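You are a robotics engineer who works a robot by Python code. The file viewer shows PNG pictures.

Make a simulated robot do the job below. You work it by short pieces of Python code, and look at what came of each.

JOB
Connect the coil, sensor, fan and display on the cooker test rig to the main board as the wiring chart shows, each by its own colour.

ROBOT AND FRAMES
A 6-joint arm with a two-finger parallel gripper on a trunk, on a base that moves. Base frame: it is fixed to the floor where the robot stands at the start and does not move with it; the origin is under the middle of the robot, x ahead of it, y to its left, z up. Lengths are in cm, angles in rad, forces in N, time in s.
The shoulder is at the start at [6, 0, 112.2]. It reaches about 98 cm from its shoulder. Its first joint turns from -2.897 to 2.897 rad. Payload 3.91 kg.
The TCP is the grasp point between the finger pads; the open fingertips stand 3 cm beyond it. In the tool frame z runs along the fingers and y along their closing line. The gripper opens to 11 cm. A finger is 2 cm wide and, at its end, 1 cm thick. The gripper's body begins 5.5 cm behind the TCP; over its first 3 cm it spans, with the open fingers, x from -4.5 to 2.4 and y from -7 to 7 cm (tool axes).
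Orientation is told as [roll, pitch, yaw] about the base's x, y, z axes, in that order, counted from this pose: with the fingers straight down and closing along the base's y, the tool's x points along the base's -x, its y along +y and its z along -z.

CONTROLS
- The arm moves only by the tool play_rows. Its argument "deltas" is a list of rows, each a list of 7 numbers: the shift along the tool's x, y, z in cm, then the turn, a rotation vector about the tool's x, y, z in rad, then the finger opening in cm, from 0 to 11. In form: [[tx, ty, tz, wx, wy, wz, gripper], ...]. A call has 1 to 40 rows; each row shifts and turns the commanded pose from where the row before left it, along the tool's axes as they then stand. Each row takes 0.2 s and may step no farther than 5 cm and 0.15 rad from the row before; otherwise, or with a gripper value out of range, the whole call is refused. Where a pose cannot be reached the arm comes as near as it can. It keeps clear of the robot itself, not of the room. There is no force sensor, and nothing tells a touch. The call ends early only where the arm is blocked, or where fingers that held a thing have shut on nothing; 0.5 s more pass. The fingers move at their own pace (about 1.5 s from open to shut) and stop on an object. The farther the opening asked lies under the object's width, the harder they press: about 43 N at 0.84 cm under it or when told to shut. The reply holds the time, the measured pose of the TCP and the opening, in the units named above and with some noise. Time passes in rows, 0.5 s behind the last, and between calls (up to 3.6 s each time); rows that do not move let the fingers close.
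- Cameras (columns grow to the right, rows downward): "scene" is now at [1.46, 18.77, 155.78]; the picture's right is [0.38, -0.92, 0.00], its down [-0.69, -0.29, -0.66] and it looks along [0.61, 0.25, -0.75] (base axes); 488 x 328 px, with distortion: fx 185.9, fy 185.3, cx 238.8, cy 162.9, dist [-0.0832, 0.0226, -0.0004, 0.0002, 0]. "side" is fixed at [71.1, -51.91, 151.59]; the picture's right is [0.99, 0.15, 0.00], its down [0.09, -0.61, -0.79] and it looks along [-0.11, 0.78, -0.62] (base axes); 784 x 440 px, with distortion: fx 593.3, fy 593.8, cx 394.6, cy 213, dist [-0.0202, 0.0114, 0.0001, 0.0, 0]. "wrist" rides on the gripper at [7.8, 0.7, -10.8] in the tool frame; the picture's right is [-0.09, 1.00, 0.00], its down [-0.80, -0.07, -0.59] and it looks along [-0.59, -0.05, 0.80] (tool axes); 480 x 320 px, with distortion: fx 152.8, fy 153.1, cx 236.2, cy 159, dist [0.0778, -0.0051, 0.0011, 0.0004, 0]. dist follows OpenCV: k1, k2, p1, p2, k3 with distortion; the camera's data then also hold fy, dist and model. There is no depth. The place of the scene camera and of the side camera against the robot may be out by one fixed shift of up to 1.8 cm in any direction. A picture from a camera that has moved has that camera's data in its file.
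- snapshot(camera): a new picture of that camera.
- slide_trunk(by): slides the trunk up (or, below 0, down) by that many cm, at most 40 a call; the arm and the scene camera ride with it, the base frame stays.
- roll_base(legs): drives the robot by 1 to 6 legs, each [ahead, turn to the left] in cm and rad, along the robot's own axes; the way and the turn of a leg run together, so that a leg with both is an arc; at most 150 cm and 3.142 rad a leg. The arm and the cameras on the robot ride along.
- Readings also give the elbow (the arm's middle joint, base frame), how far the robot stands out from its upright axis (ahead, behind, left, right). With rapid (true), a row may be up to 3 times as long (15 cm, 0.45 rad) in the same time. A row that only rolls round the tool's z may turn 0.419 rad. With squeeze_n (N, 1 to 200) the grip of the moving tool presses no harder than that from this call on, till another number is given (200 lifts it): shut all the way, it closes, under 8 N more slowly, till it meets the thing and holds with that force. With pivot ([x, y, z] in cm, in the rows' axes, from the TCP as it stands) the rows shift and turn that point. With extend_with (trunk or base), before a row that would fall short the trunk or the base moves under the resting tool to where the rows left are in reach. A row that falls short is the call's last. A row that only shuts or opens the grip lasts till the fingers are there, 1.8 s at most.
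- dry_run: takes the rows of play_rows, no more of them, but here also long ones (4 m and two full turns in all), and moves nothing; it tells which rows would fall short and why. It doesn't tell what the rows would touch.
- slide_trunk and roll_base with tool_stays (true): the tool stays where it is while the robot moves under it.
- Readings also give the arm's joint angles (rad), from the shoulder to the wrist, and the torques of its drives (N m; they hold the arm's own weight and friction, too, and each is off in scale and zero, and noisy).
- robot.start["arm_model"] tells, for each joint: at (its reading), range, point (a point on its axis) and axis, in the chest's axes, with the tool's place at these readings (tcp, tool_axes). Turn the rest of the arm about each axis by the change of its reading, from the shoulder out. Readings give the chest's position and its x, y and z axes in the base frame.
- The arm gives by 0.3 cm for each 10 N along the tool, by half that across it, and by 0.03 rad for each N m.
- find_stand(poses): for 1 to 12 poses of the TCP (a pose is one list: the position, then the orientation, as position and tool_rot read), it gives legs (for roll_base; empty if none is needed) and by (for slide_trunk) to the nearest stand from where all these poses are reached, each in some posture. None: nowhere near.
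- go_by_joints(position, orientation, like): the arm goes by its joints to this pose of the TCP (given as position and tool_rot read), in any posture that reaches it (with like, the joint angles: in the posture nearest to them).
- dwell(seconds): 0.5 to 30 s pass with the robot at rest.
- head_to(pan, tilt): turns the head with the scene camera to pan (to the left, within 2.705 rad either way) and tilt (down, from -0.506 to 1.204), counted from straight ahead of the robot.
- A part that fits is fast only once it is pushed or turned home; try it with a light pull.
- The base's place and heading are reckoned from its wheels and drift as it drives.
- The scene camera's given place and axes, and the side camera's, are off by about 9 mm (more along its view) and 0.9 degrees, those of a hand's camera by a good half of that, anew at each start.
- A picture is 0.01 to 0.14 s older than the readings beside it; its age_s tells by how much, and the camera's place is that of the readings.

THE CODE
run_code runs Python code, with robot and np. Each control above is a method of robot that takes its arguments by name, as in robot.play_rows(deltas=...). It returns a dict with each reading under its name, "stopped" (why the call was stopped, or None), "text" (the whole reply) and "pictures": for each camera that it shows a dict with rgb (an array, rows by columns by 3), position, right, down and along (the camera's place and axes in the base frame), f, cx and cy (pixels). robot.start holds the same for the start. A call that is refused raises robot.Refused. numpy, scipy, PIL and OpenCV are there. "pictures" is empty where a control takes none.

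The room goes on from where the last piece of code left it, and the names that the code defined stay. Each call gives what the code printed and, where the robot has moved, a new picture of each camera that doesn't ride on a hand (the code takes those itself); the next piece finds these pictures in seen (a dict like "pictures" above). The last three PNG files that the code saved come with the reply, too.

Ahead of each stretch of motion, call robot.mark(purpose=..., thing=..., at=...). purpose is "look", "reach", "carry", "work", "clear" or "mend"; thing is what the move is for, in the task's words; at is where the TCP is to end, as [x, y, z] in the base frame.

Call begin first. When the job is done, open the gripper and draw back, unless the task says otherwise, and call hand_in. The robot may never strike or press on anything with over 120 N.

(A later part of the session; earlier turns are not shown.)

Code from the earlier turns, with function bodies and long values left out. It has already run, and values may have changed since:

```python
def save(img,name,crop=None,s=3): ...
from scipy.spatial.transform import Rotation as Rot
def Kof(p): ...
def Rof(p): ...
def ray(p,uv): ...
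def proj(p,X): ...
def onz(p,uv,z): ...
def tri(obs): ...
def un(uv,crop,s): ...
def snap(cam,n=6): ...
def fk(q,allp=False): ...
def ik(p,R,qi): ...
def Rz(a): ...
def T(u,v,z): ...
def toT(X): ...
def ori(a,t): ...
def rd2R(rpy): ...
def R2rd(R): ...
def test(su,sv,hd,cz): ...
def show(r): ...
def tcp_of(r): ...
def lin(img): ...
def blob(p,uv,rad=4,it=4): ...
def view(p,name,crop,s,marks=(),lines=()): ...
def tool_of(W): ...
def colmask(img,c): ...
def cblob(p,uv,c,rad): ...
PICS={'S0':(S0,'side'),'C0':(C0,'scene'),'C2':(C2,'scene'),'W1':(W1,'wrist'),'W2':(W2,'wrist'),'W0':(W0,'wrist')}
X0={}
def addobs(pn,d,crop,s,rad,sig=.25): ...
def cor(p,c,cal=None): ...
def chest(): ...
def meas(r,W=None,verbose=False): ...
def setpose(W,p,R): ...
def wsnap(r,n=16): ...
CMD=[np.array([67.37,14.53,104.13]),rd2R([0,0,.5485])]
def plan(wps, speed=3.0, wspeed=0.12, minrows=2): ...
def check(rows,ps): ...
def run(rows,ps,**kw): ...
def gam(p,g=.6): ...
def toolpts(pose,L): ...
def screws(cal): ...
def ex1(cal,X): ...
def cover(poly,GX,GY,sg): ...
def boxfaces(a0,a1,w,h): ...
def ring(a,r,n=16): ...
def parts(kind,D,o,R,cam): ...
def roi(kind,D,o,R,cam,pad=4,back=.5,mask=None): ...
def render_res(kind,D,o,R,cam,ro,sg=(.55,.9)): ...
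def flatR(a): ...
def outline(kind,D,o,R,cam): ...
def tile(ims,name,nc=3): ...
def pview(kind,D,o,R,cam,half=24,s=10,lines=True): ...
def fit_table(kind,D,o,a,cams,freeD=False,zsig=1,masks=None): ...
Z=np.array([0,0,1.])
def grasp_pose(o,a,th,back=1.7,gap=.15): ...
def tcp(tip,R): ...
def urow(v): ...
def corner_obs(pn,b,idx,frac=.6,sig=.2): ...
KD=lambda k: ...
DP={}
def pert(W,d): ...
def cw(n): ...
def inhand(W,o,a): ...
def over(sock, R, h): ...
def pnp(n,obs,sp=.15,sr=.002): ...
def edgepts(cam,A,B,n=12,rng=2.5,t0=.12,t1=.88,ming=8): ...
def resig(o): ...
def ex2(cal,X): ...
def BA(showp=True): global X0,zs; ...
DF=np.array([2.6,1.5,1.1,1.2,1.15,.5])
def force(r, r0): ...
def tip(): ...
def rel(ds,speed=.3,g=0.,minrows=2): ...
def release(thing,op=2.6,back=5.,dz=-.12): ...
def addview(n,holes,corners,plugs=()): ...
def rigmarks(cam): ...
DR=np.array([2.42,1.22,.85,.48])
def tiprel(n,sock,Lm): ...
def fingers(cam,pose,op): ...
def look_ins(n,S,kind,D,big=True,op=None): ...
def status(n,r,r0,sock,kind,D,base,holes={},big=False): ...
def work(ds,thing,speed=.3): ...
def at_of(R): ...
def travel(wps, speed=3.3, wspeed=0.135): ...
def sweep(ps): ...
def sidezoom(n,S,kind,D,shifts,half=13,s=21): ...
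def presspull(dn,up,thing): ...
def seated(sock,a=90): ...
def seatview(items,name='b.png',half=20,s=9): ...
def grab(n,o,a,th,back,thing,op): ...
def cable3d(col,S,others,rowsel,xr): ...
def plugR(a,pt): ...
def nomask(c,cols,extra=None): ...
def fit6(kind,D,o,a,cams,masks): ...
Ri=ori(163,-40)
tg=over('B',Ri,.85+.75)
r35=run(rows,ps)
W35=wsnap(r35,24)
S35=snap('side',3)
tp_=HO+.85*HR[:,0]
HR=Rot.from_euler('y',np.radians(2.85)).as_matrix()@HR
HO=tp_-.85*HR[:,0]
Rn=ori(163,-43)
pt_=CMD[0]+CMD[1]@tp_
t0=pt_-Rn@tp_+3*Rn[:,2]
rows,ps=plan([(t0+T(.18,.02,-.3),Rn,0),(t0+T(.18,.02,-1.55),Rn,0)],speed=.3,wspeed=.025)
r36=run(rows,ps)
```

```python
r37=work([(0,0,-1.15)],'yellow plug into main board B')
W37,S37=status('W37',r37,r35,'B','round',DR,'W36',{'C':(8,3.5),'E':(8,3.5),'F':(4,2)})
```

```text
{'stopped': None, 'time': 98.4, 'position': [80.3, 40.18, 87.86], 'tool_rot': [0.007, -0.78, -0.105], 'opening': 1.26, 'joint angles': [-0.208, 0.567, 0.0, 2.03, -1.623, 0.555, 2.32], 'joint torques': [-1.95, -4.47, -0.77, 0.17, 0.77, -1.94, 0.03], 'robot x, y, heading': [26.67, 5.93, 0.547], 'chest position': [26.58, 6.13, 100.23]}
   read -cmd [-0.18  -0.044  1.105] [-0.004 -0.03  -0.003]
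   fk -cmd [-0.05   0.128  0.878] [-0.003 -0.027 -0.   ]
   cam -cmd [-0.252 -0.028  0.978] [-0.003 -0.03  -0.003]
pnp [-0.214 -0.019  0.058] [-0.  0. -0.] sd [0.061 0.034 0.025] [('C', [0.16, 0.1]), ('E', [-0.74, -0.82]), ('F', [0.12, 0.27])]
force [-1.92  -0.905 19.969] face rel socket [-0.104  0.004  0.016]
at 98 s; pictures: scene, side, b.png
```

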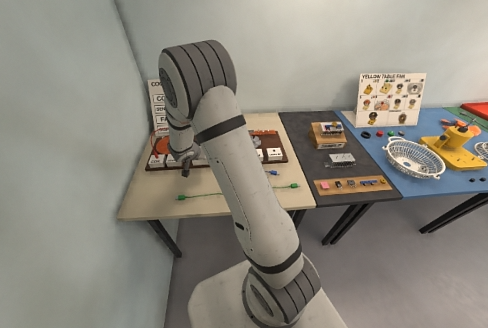

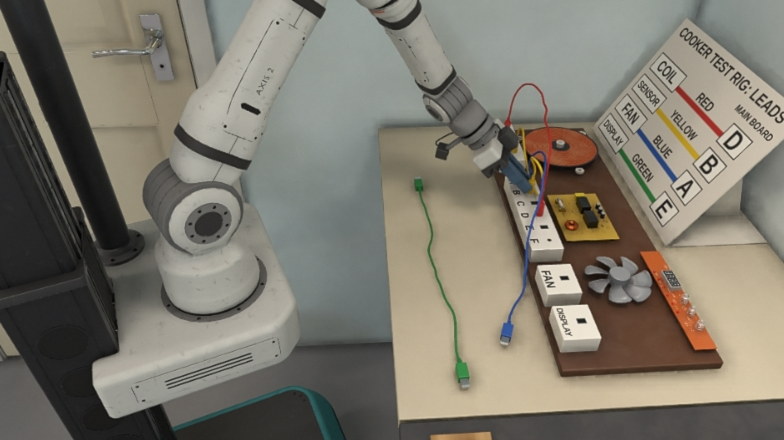

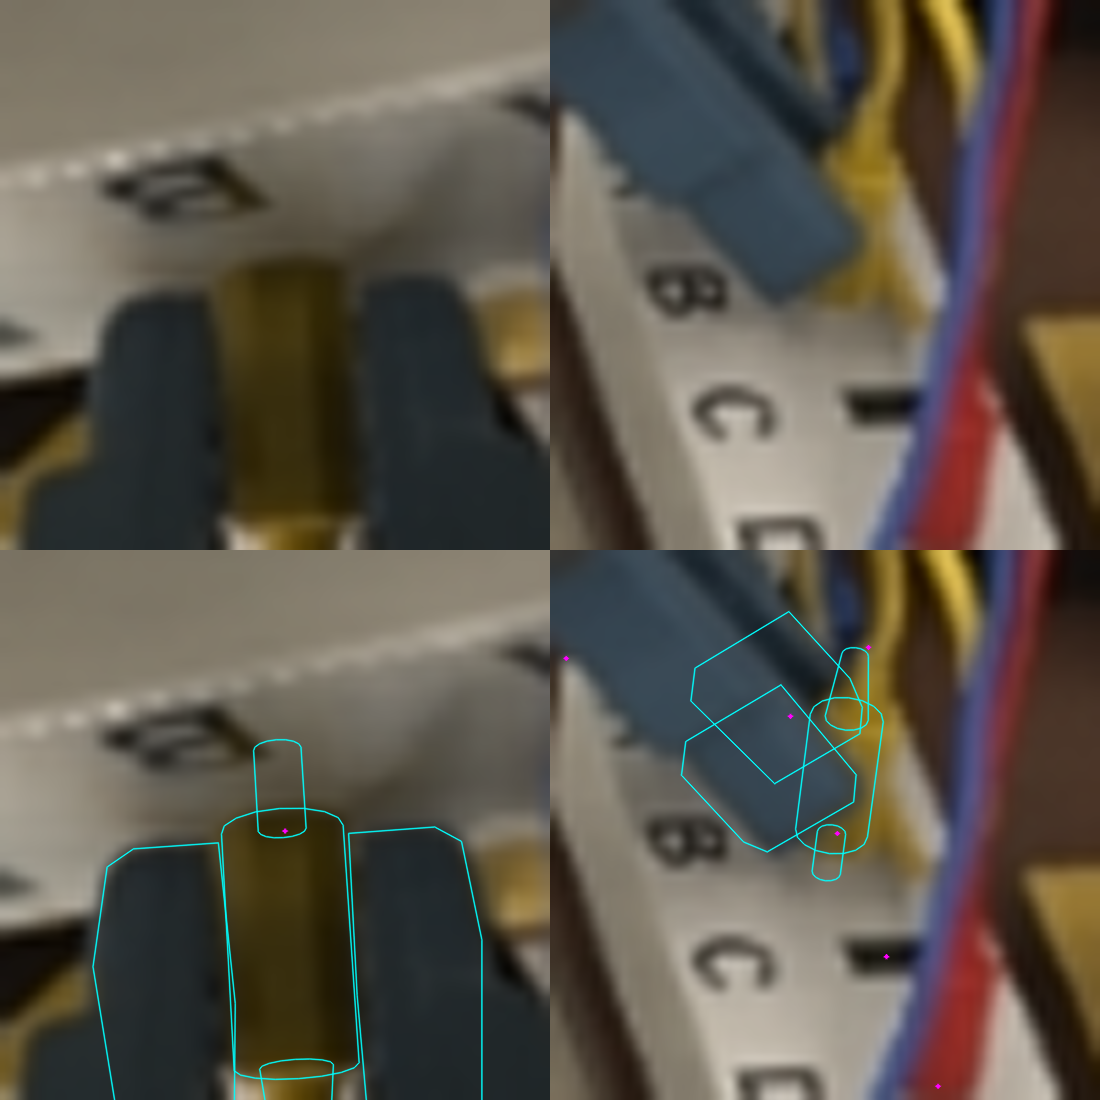

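```python
r38=presspull(0,1.2,'light pull on yellow plug in B')
W38,S38=status('W38',r38,r35,'B','round',DR,'W36',{'C':(8,3.5),'F':(4,2)})
```

```text
{'stopped': None, 'time': 99.3, 'position': [80.34, 40.2, 87.92], 'tool_rot': [0.0, -0.754, -0.098], 'opening': 1.26, 'joint angles': [-0.202, 0.557, 0.0, 2.023, -1.559, 0.539, 2.248], 'joint torques': [-1.59, -18.1, -0.79, -5.8, -0.48, -0.05, 0.07], 'robot x, y, heading': [26.67, 5.93, 0.547], 'chest position': [26.68, 6.12, 100.07]}
   read -cmd [-0.137 -0.032 -0.035] [-0.001 -0.003 -0.001]
   fk -cmd [-0.12  -0.003 -0.043] [-0.001 -0.002 -0.   ]
   cam -cmd [-0.074 -0.004 -0.139] [-0.003 -0.003 -0.002]
pnp [-0.175 -0.001  0.011] [-0.001  0.    -0.   ] sd [0.055 0.03  0.025] [('C', [0.04, -0.11]), ('F', [-0.06, 0.13])]
force [ 1.189 -1.987 -2.02 ] face rel socket [-0.099 -0.003  0.047]
at 99 s; pictures: scene, side, b.png
```

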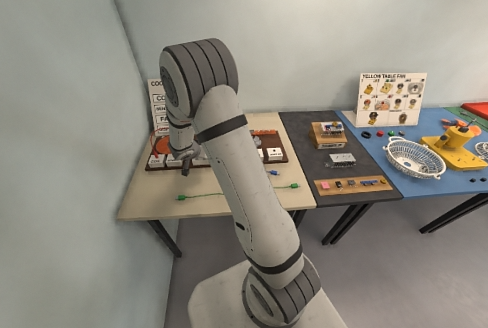

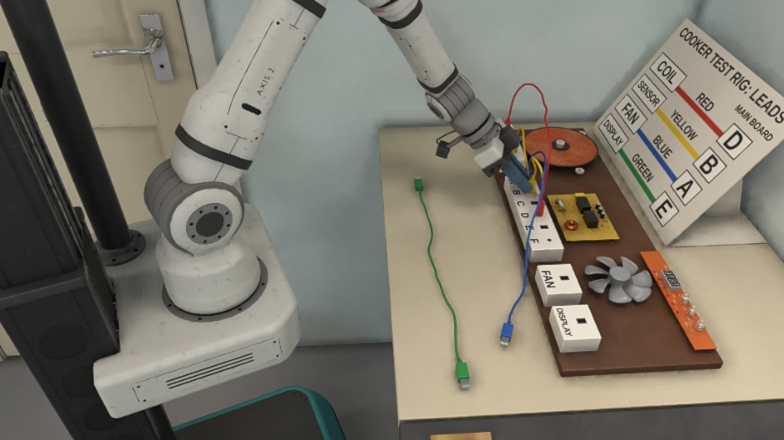

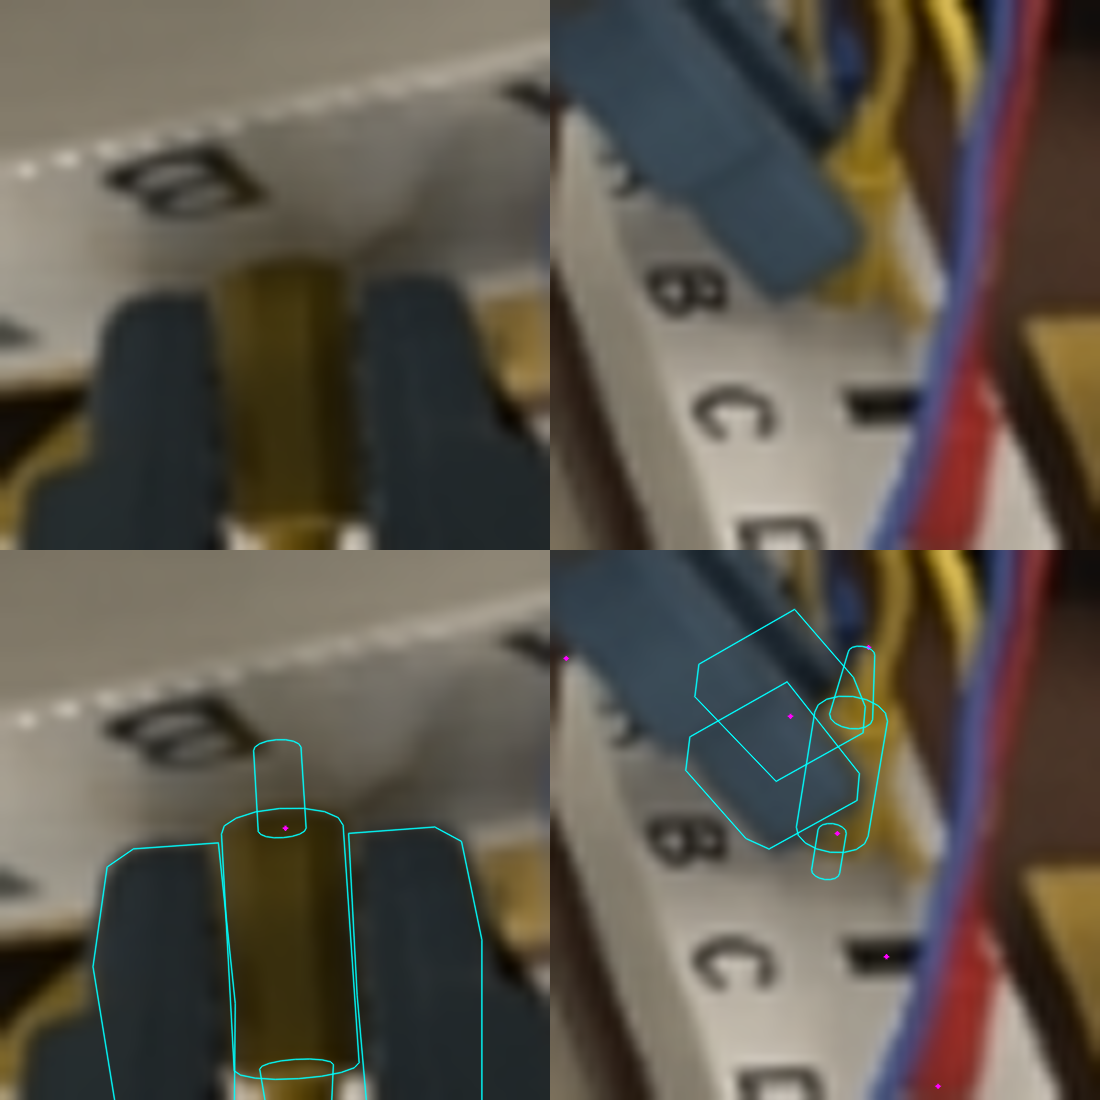

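```python
r39=release('yellow plug in B',1.9,6.,-.08)
W39=wsnap(r39,24);S39=snap('side',3);C39=snap('scene',3);PICS['W39']=(W39,'wrist')
addview('W39',{'C':(6,4),'E':(6.5,3.7),'F':(3.7,2.3)},{})
seatview([('B',cw('W39')),('D',cw('W39')),('A',cw('W39')),('sensor',cw('W39')),('B',cor(S39,'side'))],s=8)
view(W39,'a.png',(0,40,480,260),3,marks=rigmarks(cw('W39')))
cable3d('b',S39,[cw('W39')],[185,200,215,230,245,260,275,290,305],(510,560))
s=cor(S39,'side');ob,ab,_,e=fit_table('flat',DF,onz(s,(505.5,339),80.72),250,[s],False,.001);print(toT(ob),ab,e)
tile([view(S39,None,(480,70,610,270),4),pview('flat',DF,ob,flatR(ab),s,24,12)],'c.png',2)
```

```text
{'stopped': None, 'time': 101.0, 'position': [76.45, 40.73, 92.38], 'tool_rot': [0.0, -0.753, -0.097], 'opening': 1.95, 'joint angles': [-0.272, 0.428, 0.0, 2.084, -1.398, 0.585, 2.128], 'joint torques': [-0.46, -14.87, -0.77, -5.34, -0.31, 0.3, 0.06], 'robot x, y, heading': [26.67, 5.93, 0.547], 'chest position': [26.66, 6.12, 100.1]}
   read -cmd [0.069 0.064 0.117] [-0.001 -0.002 -0.   ]
   fk -cmd [0.021 0.156 0.134] [-0.001 -0.002 -0.002]
   cam -cmd [-0.048  0.195  0.124] [-0.001 -0.004 -0.001]
pnp [-0.154  0.034  0.028] [ 0.     0.    -0.001] sd [0.072 0.037 0.038] [('C', [0.1, -0.01]), ('E', [0.08, 0.08]), ('F', [-0.24, -0.07])]
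(np.int64(541), 185) [92.102 25.627 83.8  ] 0.99
(np.int64(538), 200) [87.261 12.945 90.   ] 0.43
(np.int64(534), 215) [86.458 11.399 88.   ] 0.63
(np.int64(530), 230) [85.612  9.739 86.1  ] 0.52
(np.int64(527), 245) [84.983  8.188 84.1  ] 0.47
(np.int64(526), 260) [84.498  6.087 82.6  ] 0.57
(np.int64(525), 275) [83.991  3.938 81.2  ] 0.69
(np.int64(523), 290) [80.007 -6.864 89.   ] 0.36
(np.int64(514), 305) [80.914 -1.801 80.3  ] 0.38
[77.94  -8.597 80.72 ] 248.27267328488472 5.9051713538900135
at 101 s; pictures: scene, side, b.png, a.png, c.png
```

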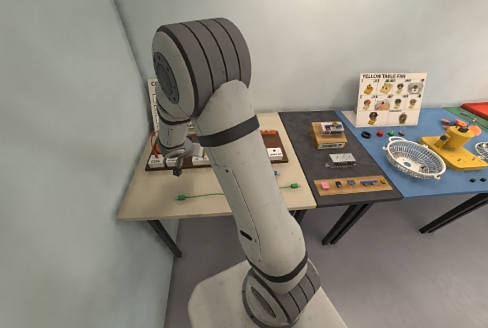

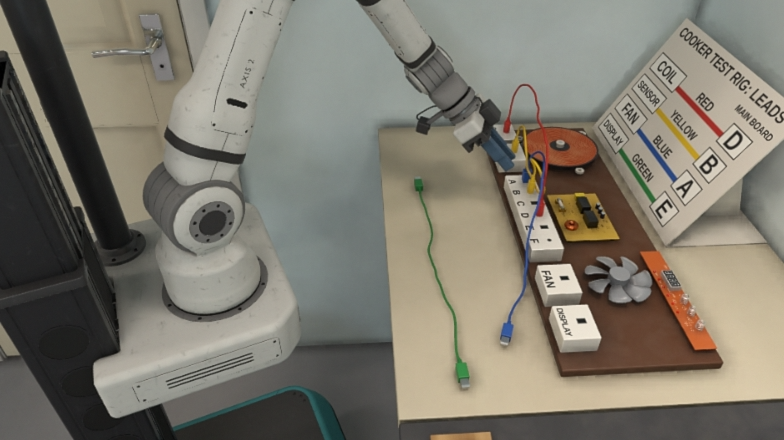

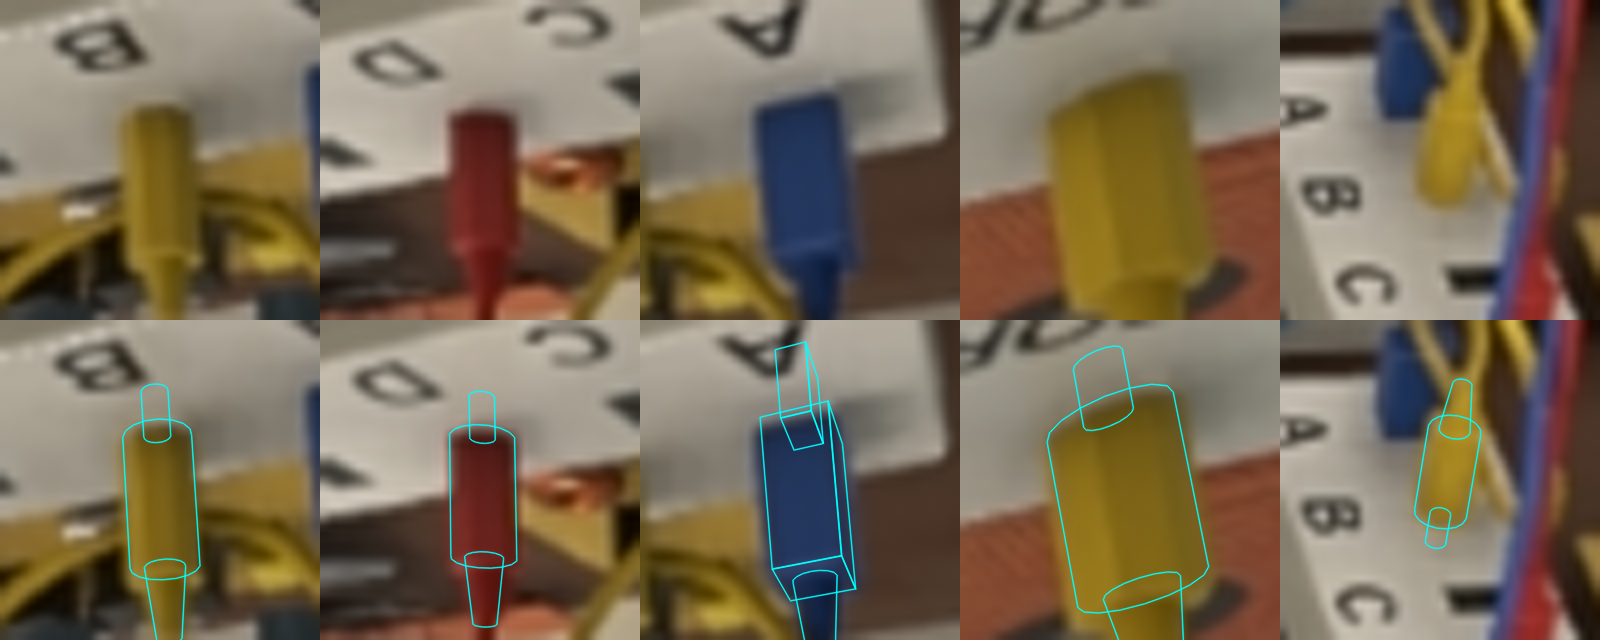

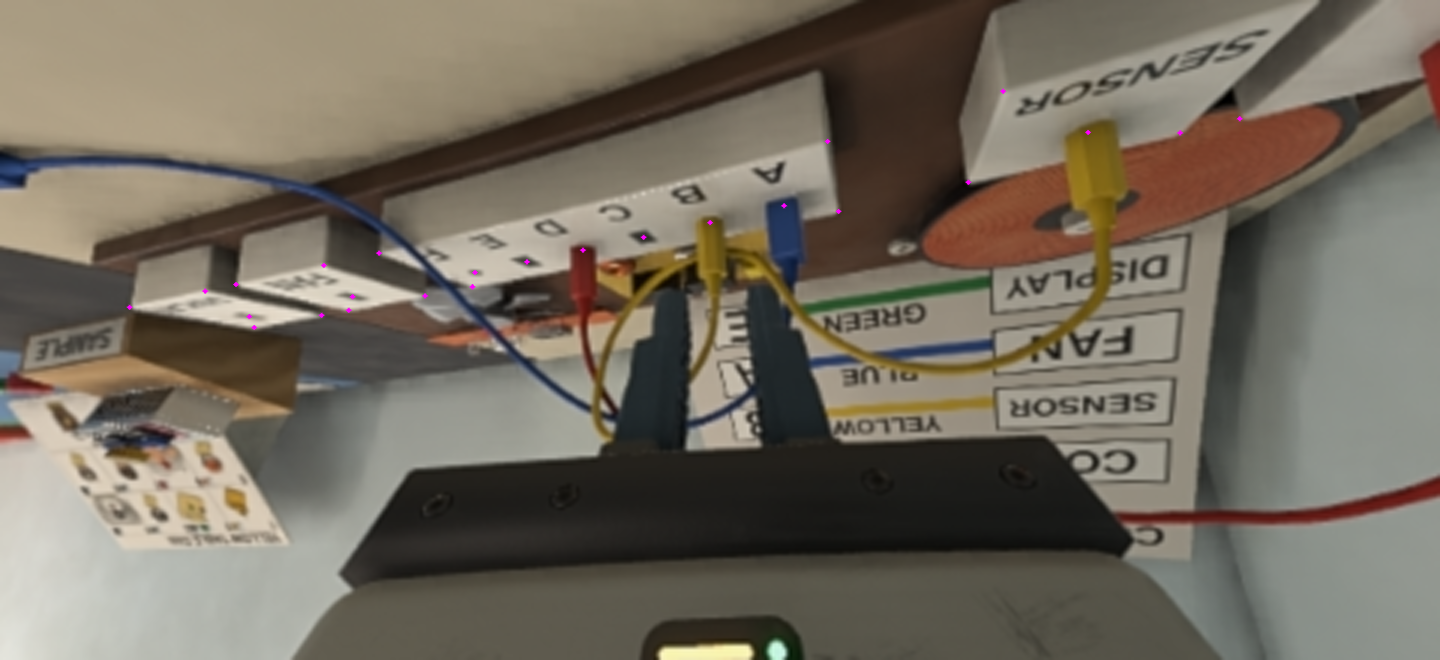

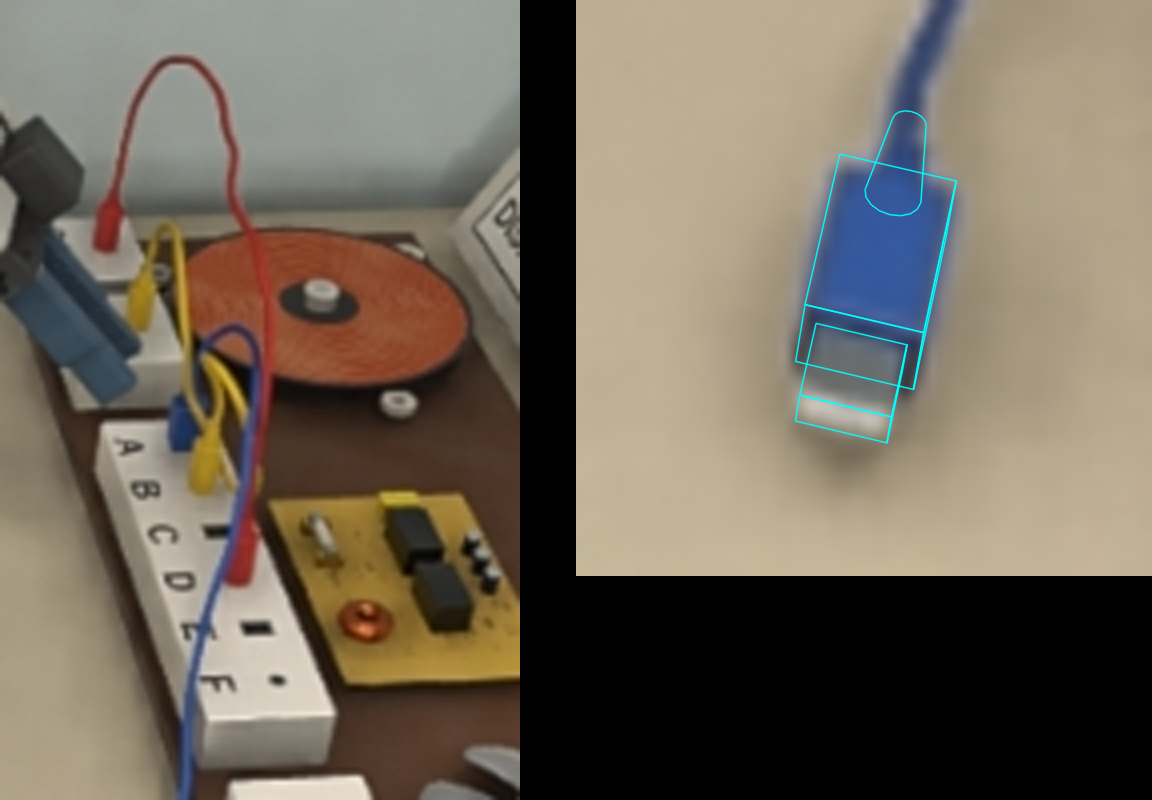

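```python
o,a,_,e=fit_table('flat',DF,X0['gR'].copy(),272.5,[s],False,.001);print(toT(o),a,e)
g,Rg=grasp_pose(o.copy(),a,50,1.7)
rows,ps=travel([(T(77,14,93),195,-5,2.6),(g+T(.5,6,6.5),a-14,38,2.9),(g+2.5*Z,a,50,3.)],3.3,.12);check(rows,ps);sweep(ps)
robot.mark(purpose='reach',thing='green lead, right plug',at=tcp(g,Rg))
r40=run(rows,ps)
W40=wsnap(r40);PICS['W40']=(W40,'wrist')
o,a,_,e=fit_table('flat',DF,o,a,[cw('W40')],False,.001);print(toT(o),a,e)
view(W40,'a.png',(0,0,400,210),3,marks=rigmarks(cw('W40')),lines=outline('flat',DF,o,flatR(a),cw('W40')))
```

```text
[ 70.446 -15.601  80.734] 272.79078403411006 5.044152277546818
rows 24 max dq [0.06 0.05 0.   0.05 0.32 0.1  0.42] min [-0.27  0.23  0.    2.01 -1.4   0.4  -0.7 ] max [0.33 0.51 0.   2.36 0.   1.04 2.13]
every row is in reach
hand sweep min [ 62.931 -15.252  82.752] max [ 85.883  34.85  119.625]
{'stopped': None, 'time': 106.4, 'position': [71.13, 2.08, 85.56], 'tool_rot': [-0.003, 0.875, 1.819], 'opening': 2.97, 'joint angles': [0.328, 0.506, 0.0, 2.363, -1.377, 0.897, -0.351], 'joint torques': [-0.39, -14.05, -0.7, -2.77, -0.31, 0.62, 0.12], 'robot x, y, heading': [26.67, 5.93, 0.547], 'chest position': [26.65, 6.12, 100.1]}
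   read -cmd [-0.156  0.125  0.114] [-0.002 -0.002  0.002]
   fk -cmd [-0.112  0.103  0.154] [-0.002 -0.001  0.002]
   cam -cmd [0.182 0.272 0.197] [-0.001 -0.003  0.004]
[ 70.482 -15.859  80.734] 272.0616146849143 3.9010843742526378
at 106 s; pictures: scene, side, a.png
```

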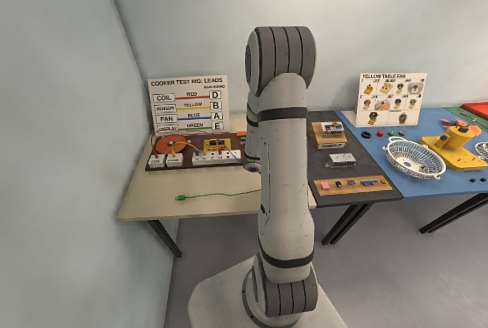

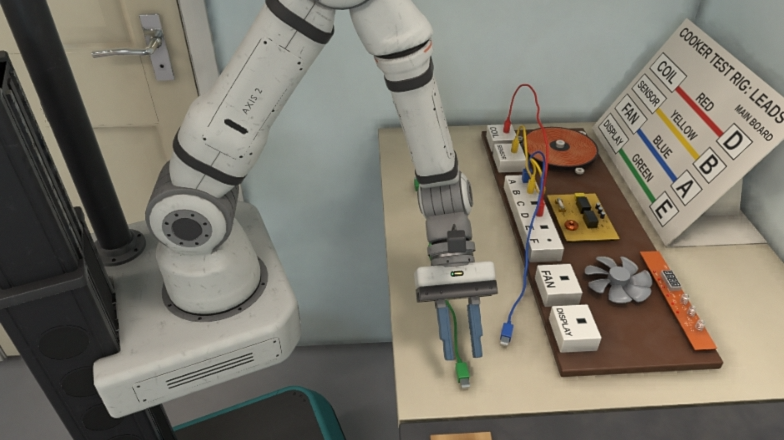

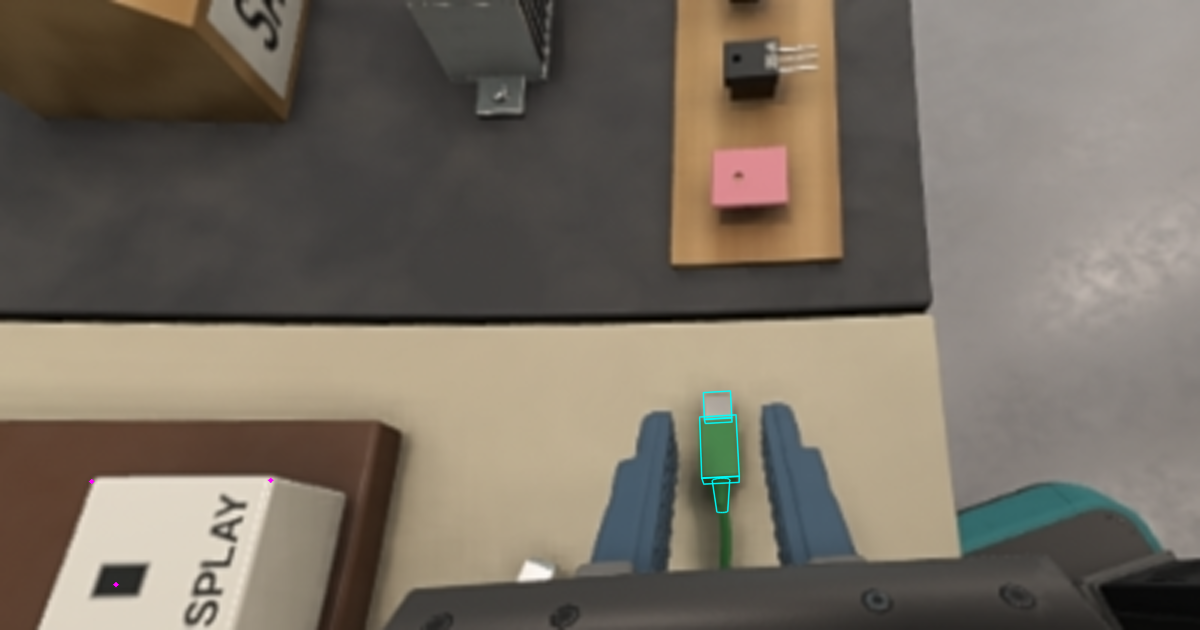

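```python
addview('W40',{'disp':(14,10)},{})
o,a,_,e=fit_table('flat',DF,o,a,[cw('W40')],False,.001);print(toT(o),a,e)
r41=grab('W40',o,a,50,1.68,'green lead, right plug',3.)
W41=wsnap(r41);S41=snap('side',3);PICS['W41']=(W41,'wrist');DP['W41']=DP['W40'].copy()
try: addview('W41',{'disp':(15,11)},{})
except Exception as ex: print(ex)
HO,HR=inhand(cw('W41'),o,a);print(HO)
look_ins('W41',S41,'flat',DF,False)
Ri=ori(269.4,-40);tg=over('E',Ri,1.2+.75)
rows,ps=travel([(T(72,-10,86.5),a,42,0),(T(82,-1,91.5),271,5,0),(T(89.6,7,90.5),269.4,-33,0),(tg,269.4,-40,0)],2.4,.1);check(rows,ps);sweep(ps)
```

```text
pnp [0.032 0.116 0.034] [ 0. -0.  0.] sd [0.08  0.028 0.064] [('disp', [-0.01, 0.02])]
[ 70.517 -15.753  80.734] 272.08446431519536 3.9010342128265902
off [0.009 0.168 0.116]
{'stopped': None, 'time': 108.3, 'position': [71.38, 1.69, 82.91], 'tool_rot': [-0.003, 0.873, 1.804], 'opening': 1.43, 'joint angles': [0.34, 0.585, 0.0, 2.347, -1.426, 0.887, -0.269], 'joint torques': [-0.31, -14.27, -0.66, -2.59, -0.22, 0.65, 0.03], 'robot x, y, heading': [26.67, 5.93, 0.547], 'chest position': [26.66, 6.13, 100.1]}
   read -cmd [-0.093  0.031  0.11 ] [-0.    -0.002 -0.001]
   fk -cmd [-0.082 -0.006  0.121] [-0.002 -0.002 -0.   ]
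   cam -cmd [0.135 0.145 0.075] [-0.001 -0.004  0.001]
boolean index did not match indexed array along axis 1; size of axis is 0 but size of corresponding boolean axis is 37
[0.475 0.    3.999]
rows 22 max dq [0.02 0.06 0.   0.06 0.15 0.04 0.16] min [ 0.27  0.33  0.    1.64 -1.43  0.82 -2.21] max [ 0.5   0.66  0.    2.35  0.84  1.08 -0.27]
every row is in reach
hand sweep min [ 63.287 -15.245  80.546] max [ 95.954  12.72  118.092]
at 108 s; pictures: scene, side, b.png
```

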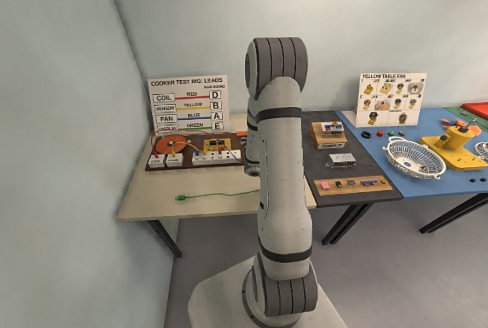

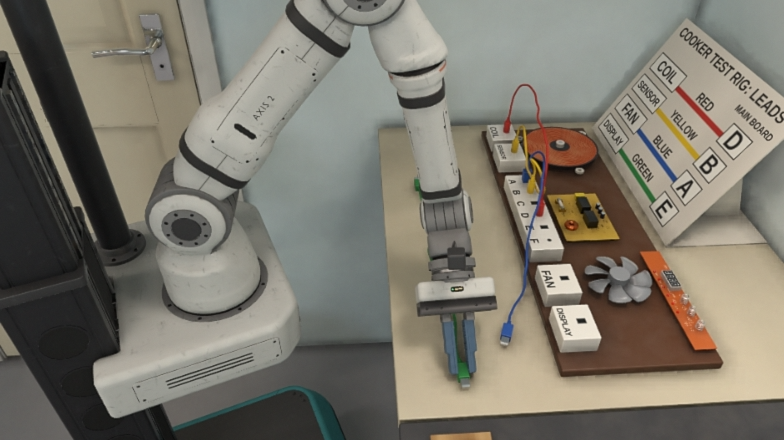

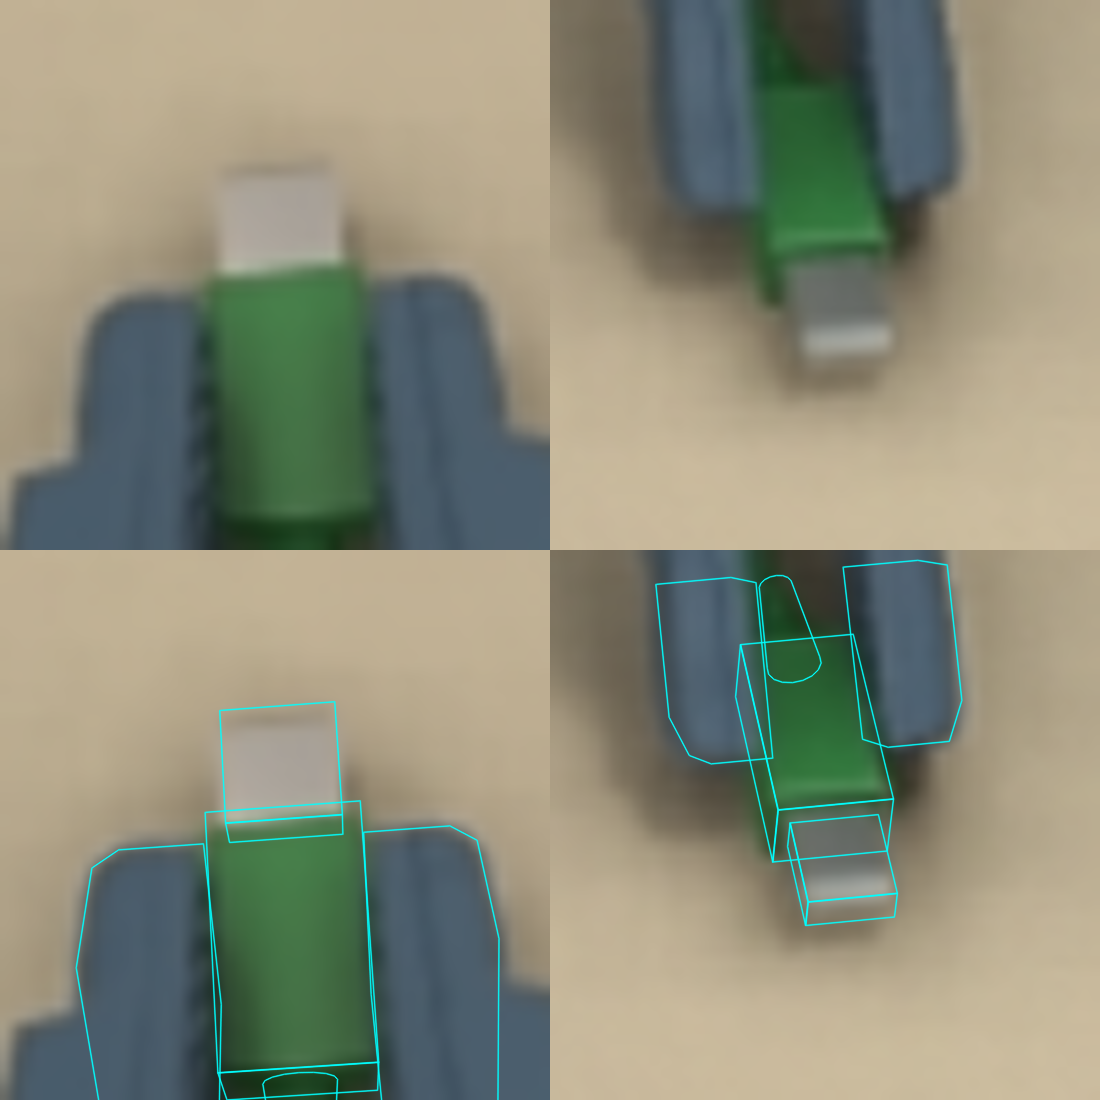

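```python
HO=HO-.11*HR[:,0]
robot.mark(purpose='carry',thing='green lead, plug for main board E',at=tcp(tg,Ri))
r42=run(rows,ps)
W42=wsnap(r42,24);S42=snap('side',3);PICS['W42']=(W42,'wrist')
look_ins('W42',S42,'flat',DF);d=tiprel('W42','E',1.2)
```

```text
{'stopped': None, 'time': 113.1, 'position': [85.37, 27.6, 89.8], 'tool_rot': [-0.003, -0.697, 1.765], 'opening': 1.43, 'joint angles': [0.456, 0.661, 0.0, 1.705, 0.834, 1.04, -2.206], 'joint torques': [0.02, -19.48, -0.6, -5.64, 0.33, 0.44, 0.1], 'robot x, y, heading': [26.67, 5.93, 0.547], 'chest position': [26.68, 6.13, 100.1]}
   read -cmd [ 0.284  0.085 -0.112] [-0.001 -0.002  0.003]
   fk -cmd [ 0.208 -0.015  0.051] [-0.002 -0.004  0.001]
   cam -cmd [ 0.404 -0.013  0.054] [ 0.    -0.005 -0.001]
tip rel socket [0.313 0.016 0.856] axis [ 0.004  0.    -1.   ]
at 113 s; pictures: scene, side, a.png, b.png
```

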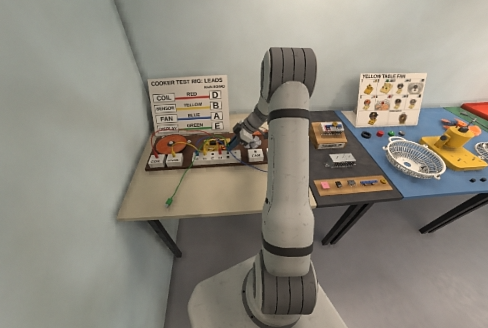

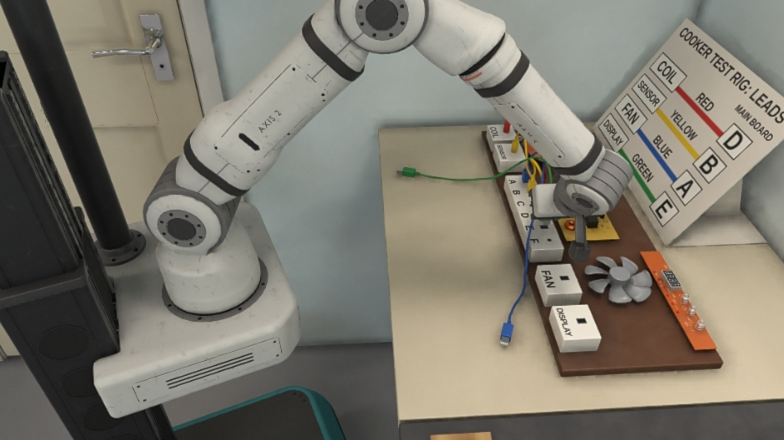

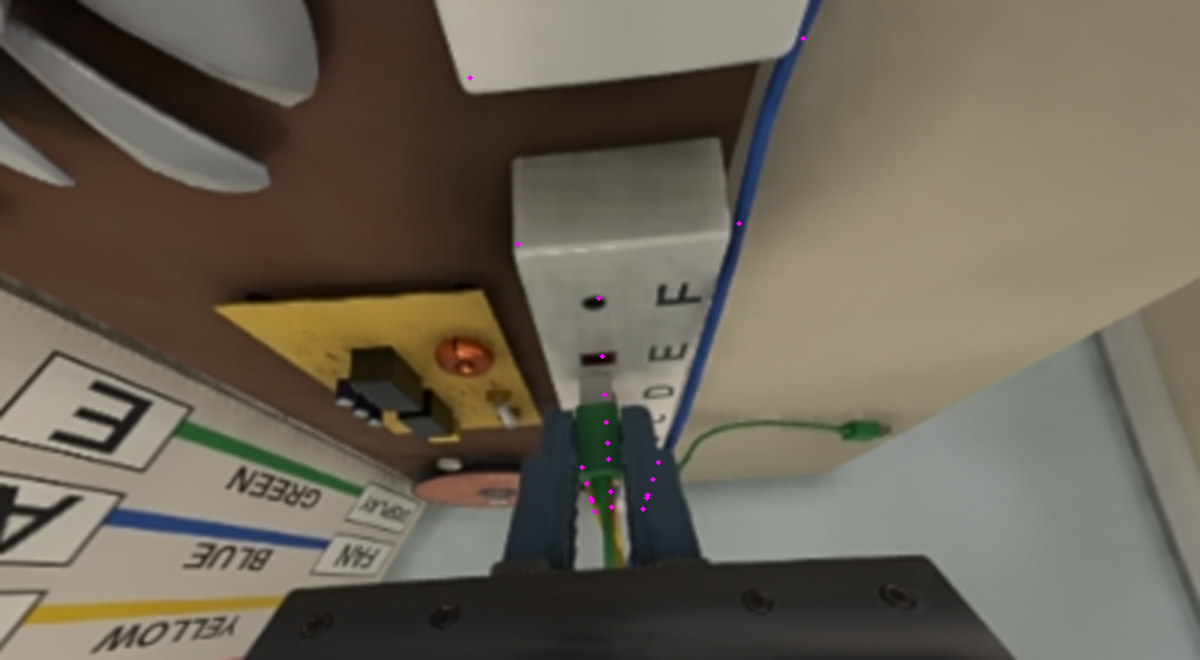

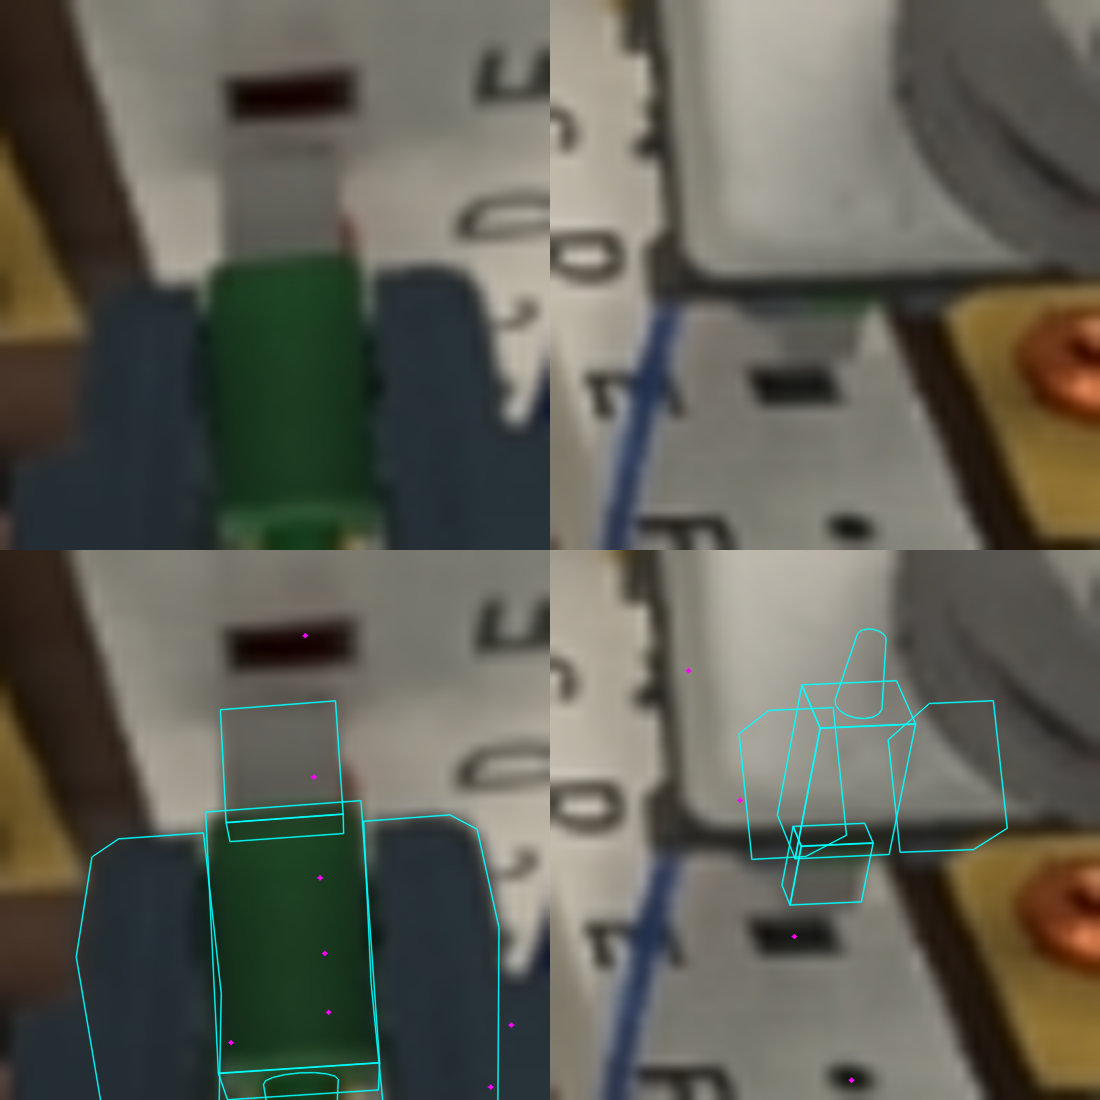

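```python
c=cw('W42')
ob_=[('E',blob(W42,proj(c,X0['E'])+[-1.2,1],(9,4.2)),.2),('F',blob(W42,proj(c,X0['F'])+[-1.5,1.3],(6.5,5)),.15),('topfan1',un((467,95),(40,0),3),.8),('topfan0',un((794,53),(40,0),3),1.2)]
pnp('W42',ob_,.1,.0012);d=tiprel('W42','E',1.2);look_ins('W42',S42,'flat',DF,False)
```

```text
pnp [-0.147 -0.171 -0.044] [0. 0. 0.] sd [0.016 0.05  0.037] [('E', [0.14, -0.01]), ('F', [0.05, 0.03]), ('topfan1', [-0.8, -1.16]), ('topfan0', [-1.52, 0.47])]
tip rel socket [ 0.165 -0.154  0.812] axis [ 0.003  0.001 -1.   ]
at 113 s; pictures: b.png
```

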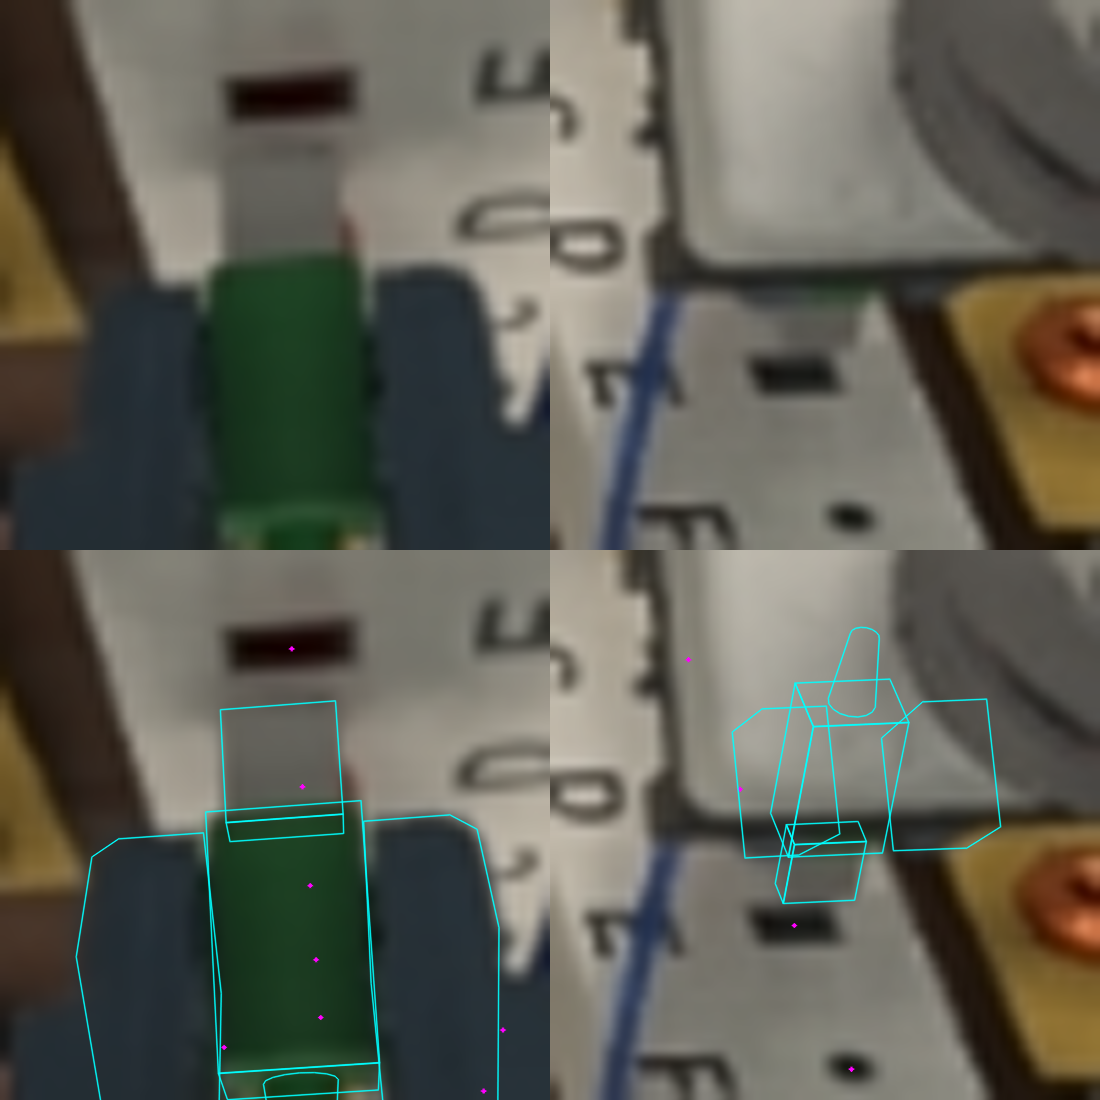

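```python
r43=work([(-.11,.08,-.35),(-.11,.08,-1.7)],'green plug into main board E')
W43,S43=status('W43',r43,r42,'E','flat',DF,'W42',{'F':(6.5,4.5)})
```

```text
{'stopped': None, 'time': 114.8, 'position': [85.07, 27.47, 88.54], 'tool_rot': [-0.013, -0.697, 1.768], 'opening': 1.43, 'joint angles': [0.456, 0.677, 0.0, 1.724, 0.855, 1.011, -2.241], 'joint torques': [-1.79, -16.19, -0.52, -3.12, -0.06, 0.67, 0.03], 'robot x, y, heading': [26.67, 5.93, 0.547], 'chest position': [26.67, 6.11, 100.11]}
   read -cmd [ 0.074 -0.063  0.328] [-0.001 -0.01  -0.001]
   fk -cmd [ 0.082 -0.057  0.32 ] [-0.002 -0.011 -0.003]
   cam -cmd [0.236 0.028 0.34 ] [-0.001 -0.011 -0.002]
pnp [-0.099 -0.053 -0.109] [-0.  0. -0.] sd [0.02  0.096 0.057] [('F', [0.02, -0.02])]
force [ 1.878 -3.148  5.443] face rel socket [-0.041 -0.008  0.578]
at 115 s; pictures: scene, side, b.png
```

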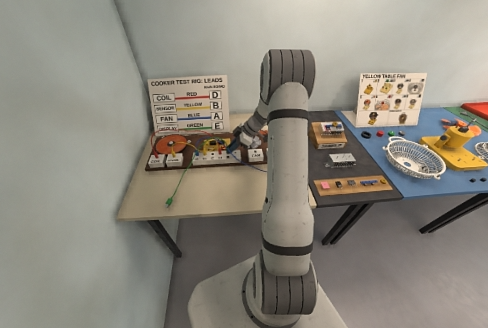

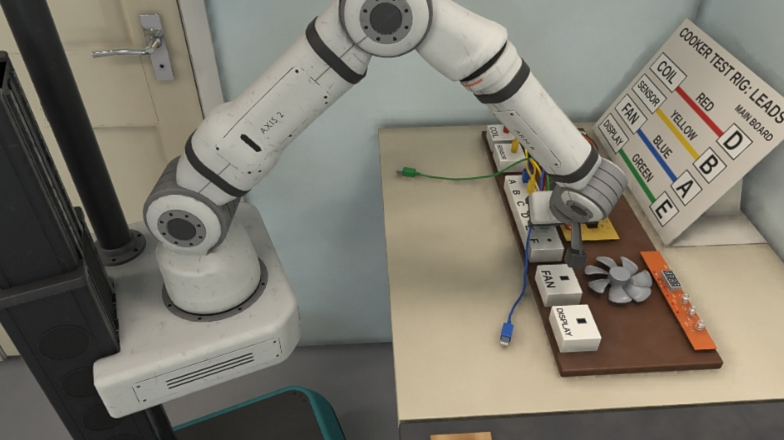

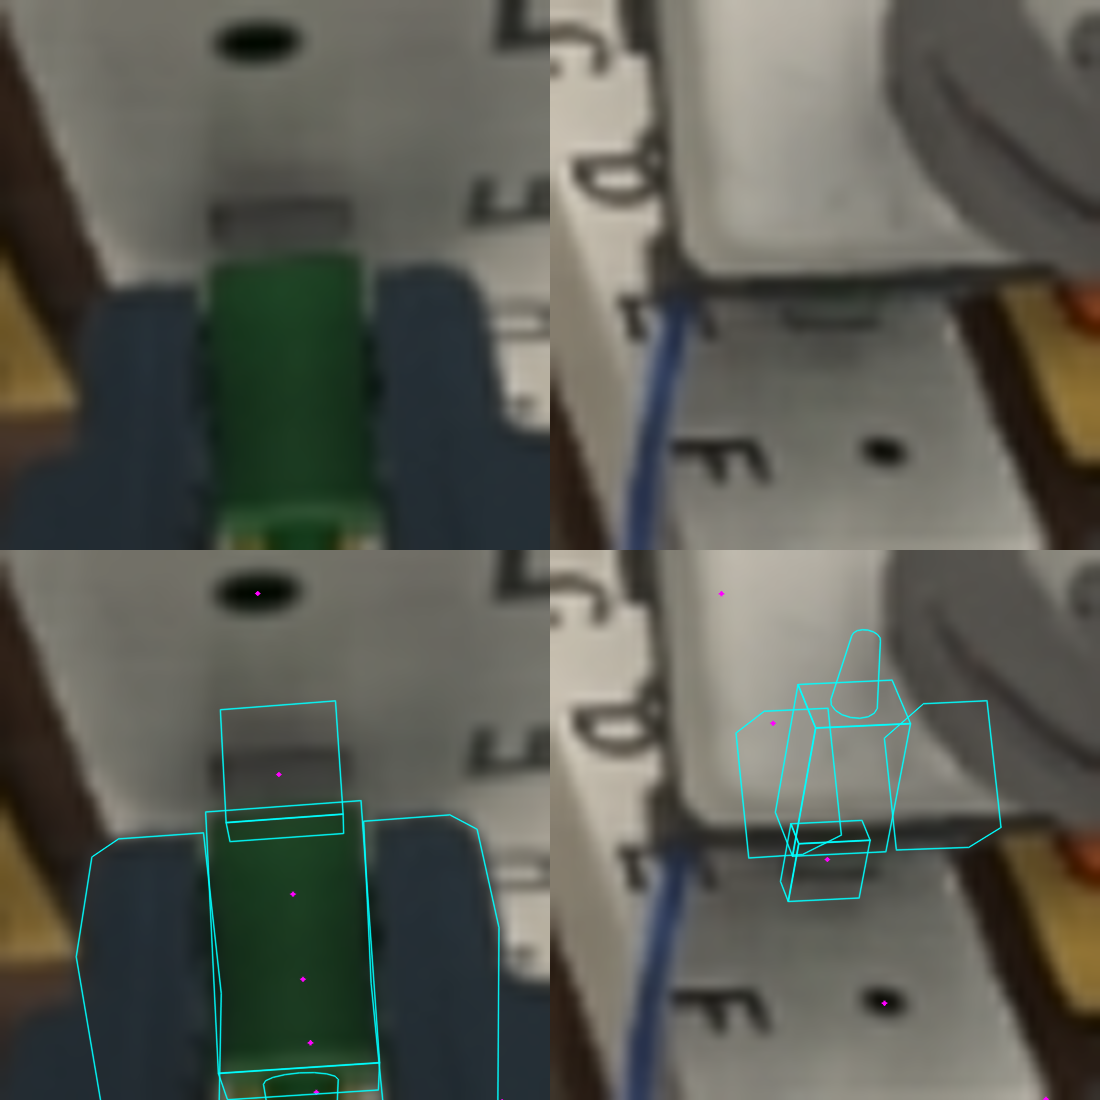

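```python
r44=work([(.03,-.04,-1.3)],'green plug into main board E')
W44,S44=status('W44',r44,r42,'E','flat',DF,'W43',{'F':(6.5,4)})
```

```text
{'stopped': None, 'time': 116.1, 'position': [85.11, 27.55, 87.85], 'tool_rot': [-0.011, -0.711, 1.767], 'opening': 1.43, 'joint angles': [0.461, 0.698, 0.0, 1.719, 0.873, 1.016, -2.264], 'joint torques': [0.64, -8.55, -0.6, -0.84, -1.61, -1.11, -0.02], 'robot x, y, heading': [26.67, 5.93, 0.547], 'chest position': [26.65, 6.2, 100.33]}
   read -cmd [0.099 0.047 0.938] [ 0.013 -0.008 -0.   ]
   fk -cmd [ 0.155 -0.057  0.807] [ 0.015 -0.008 -0.001]
   cam -cmd [ 0.217 -0.011  0.926] [ 0.013 -0.01  -0.004]
pnp [-0.137 -0.039 -0.102] [-0.  0. -0.] sd [0.02  0.098 0.05 ] [('F', [0.02, -0.02])]
force [ 0.874 -0.014 18.194] face rel socket [-0.027  0.038 -0.121]
at 116 s; pictures: scene, side, b.png
```

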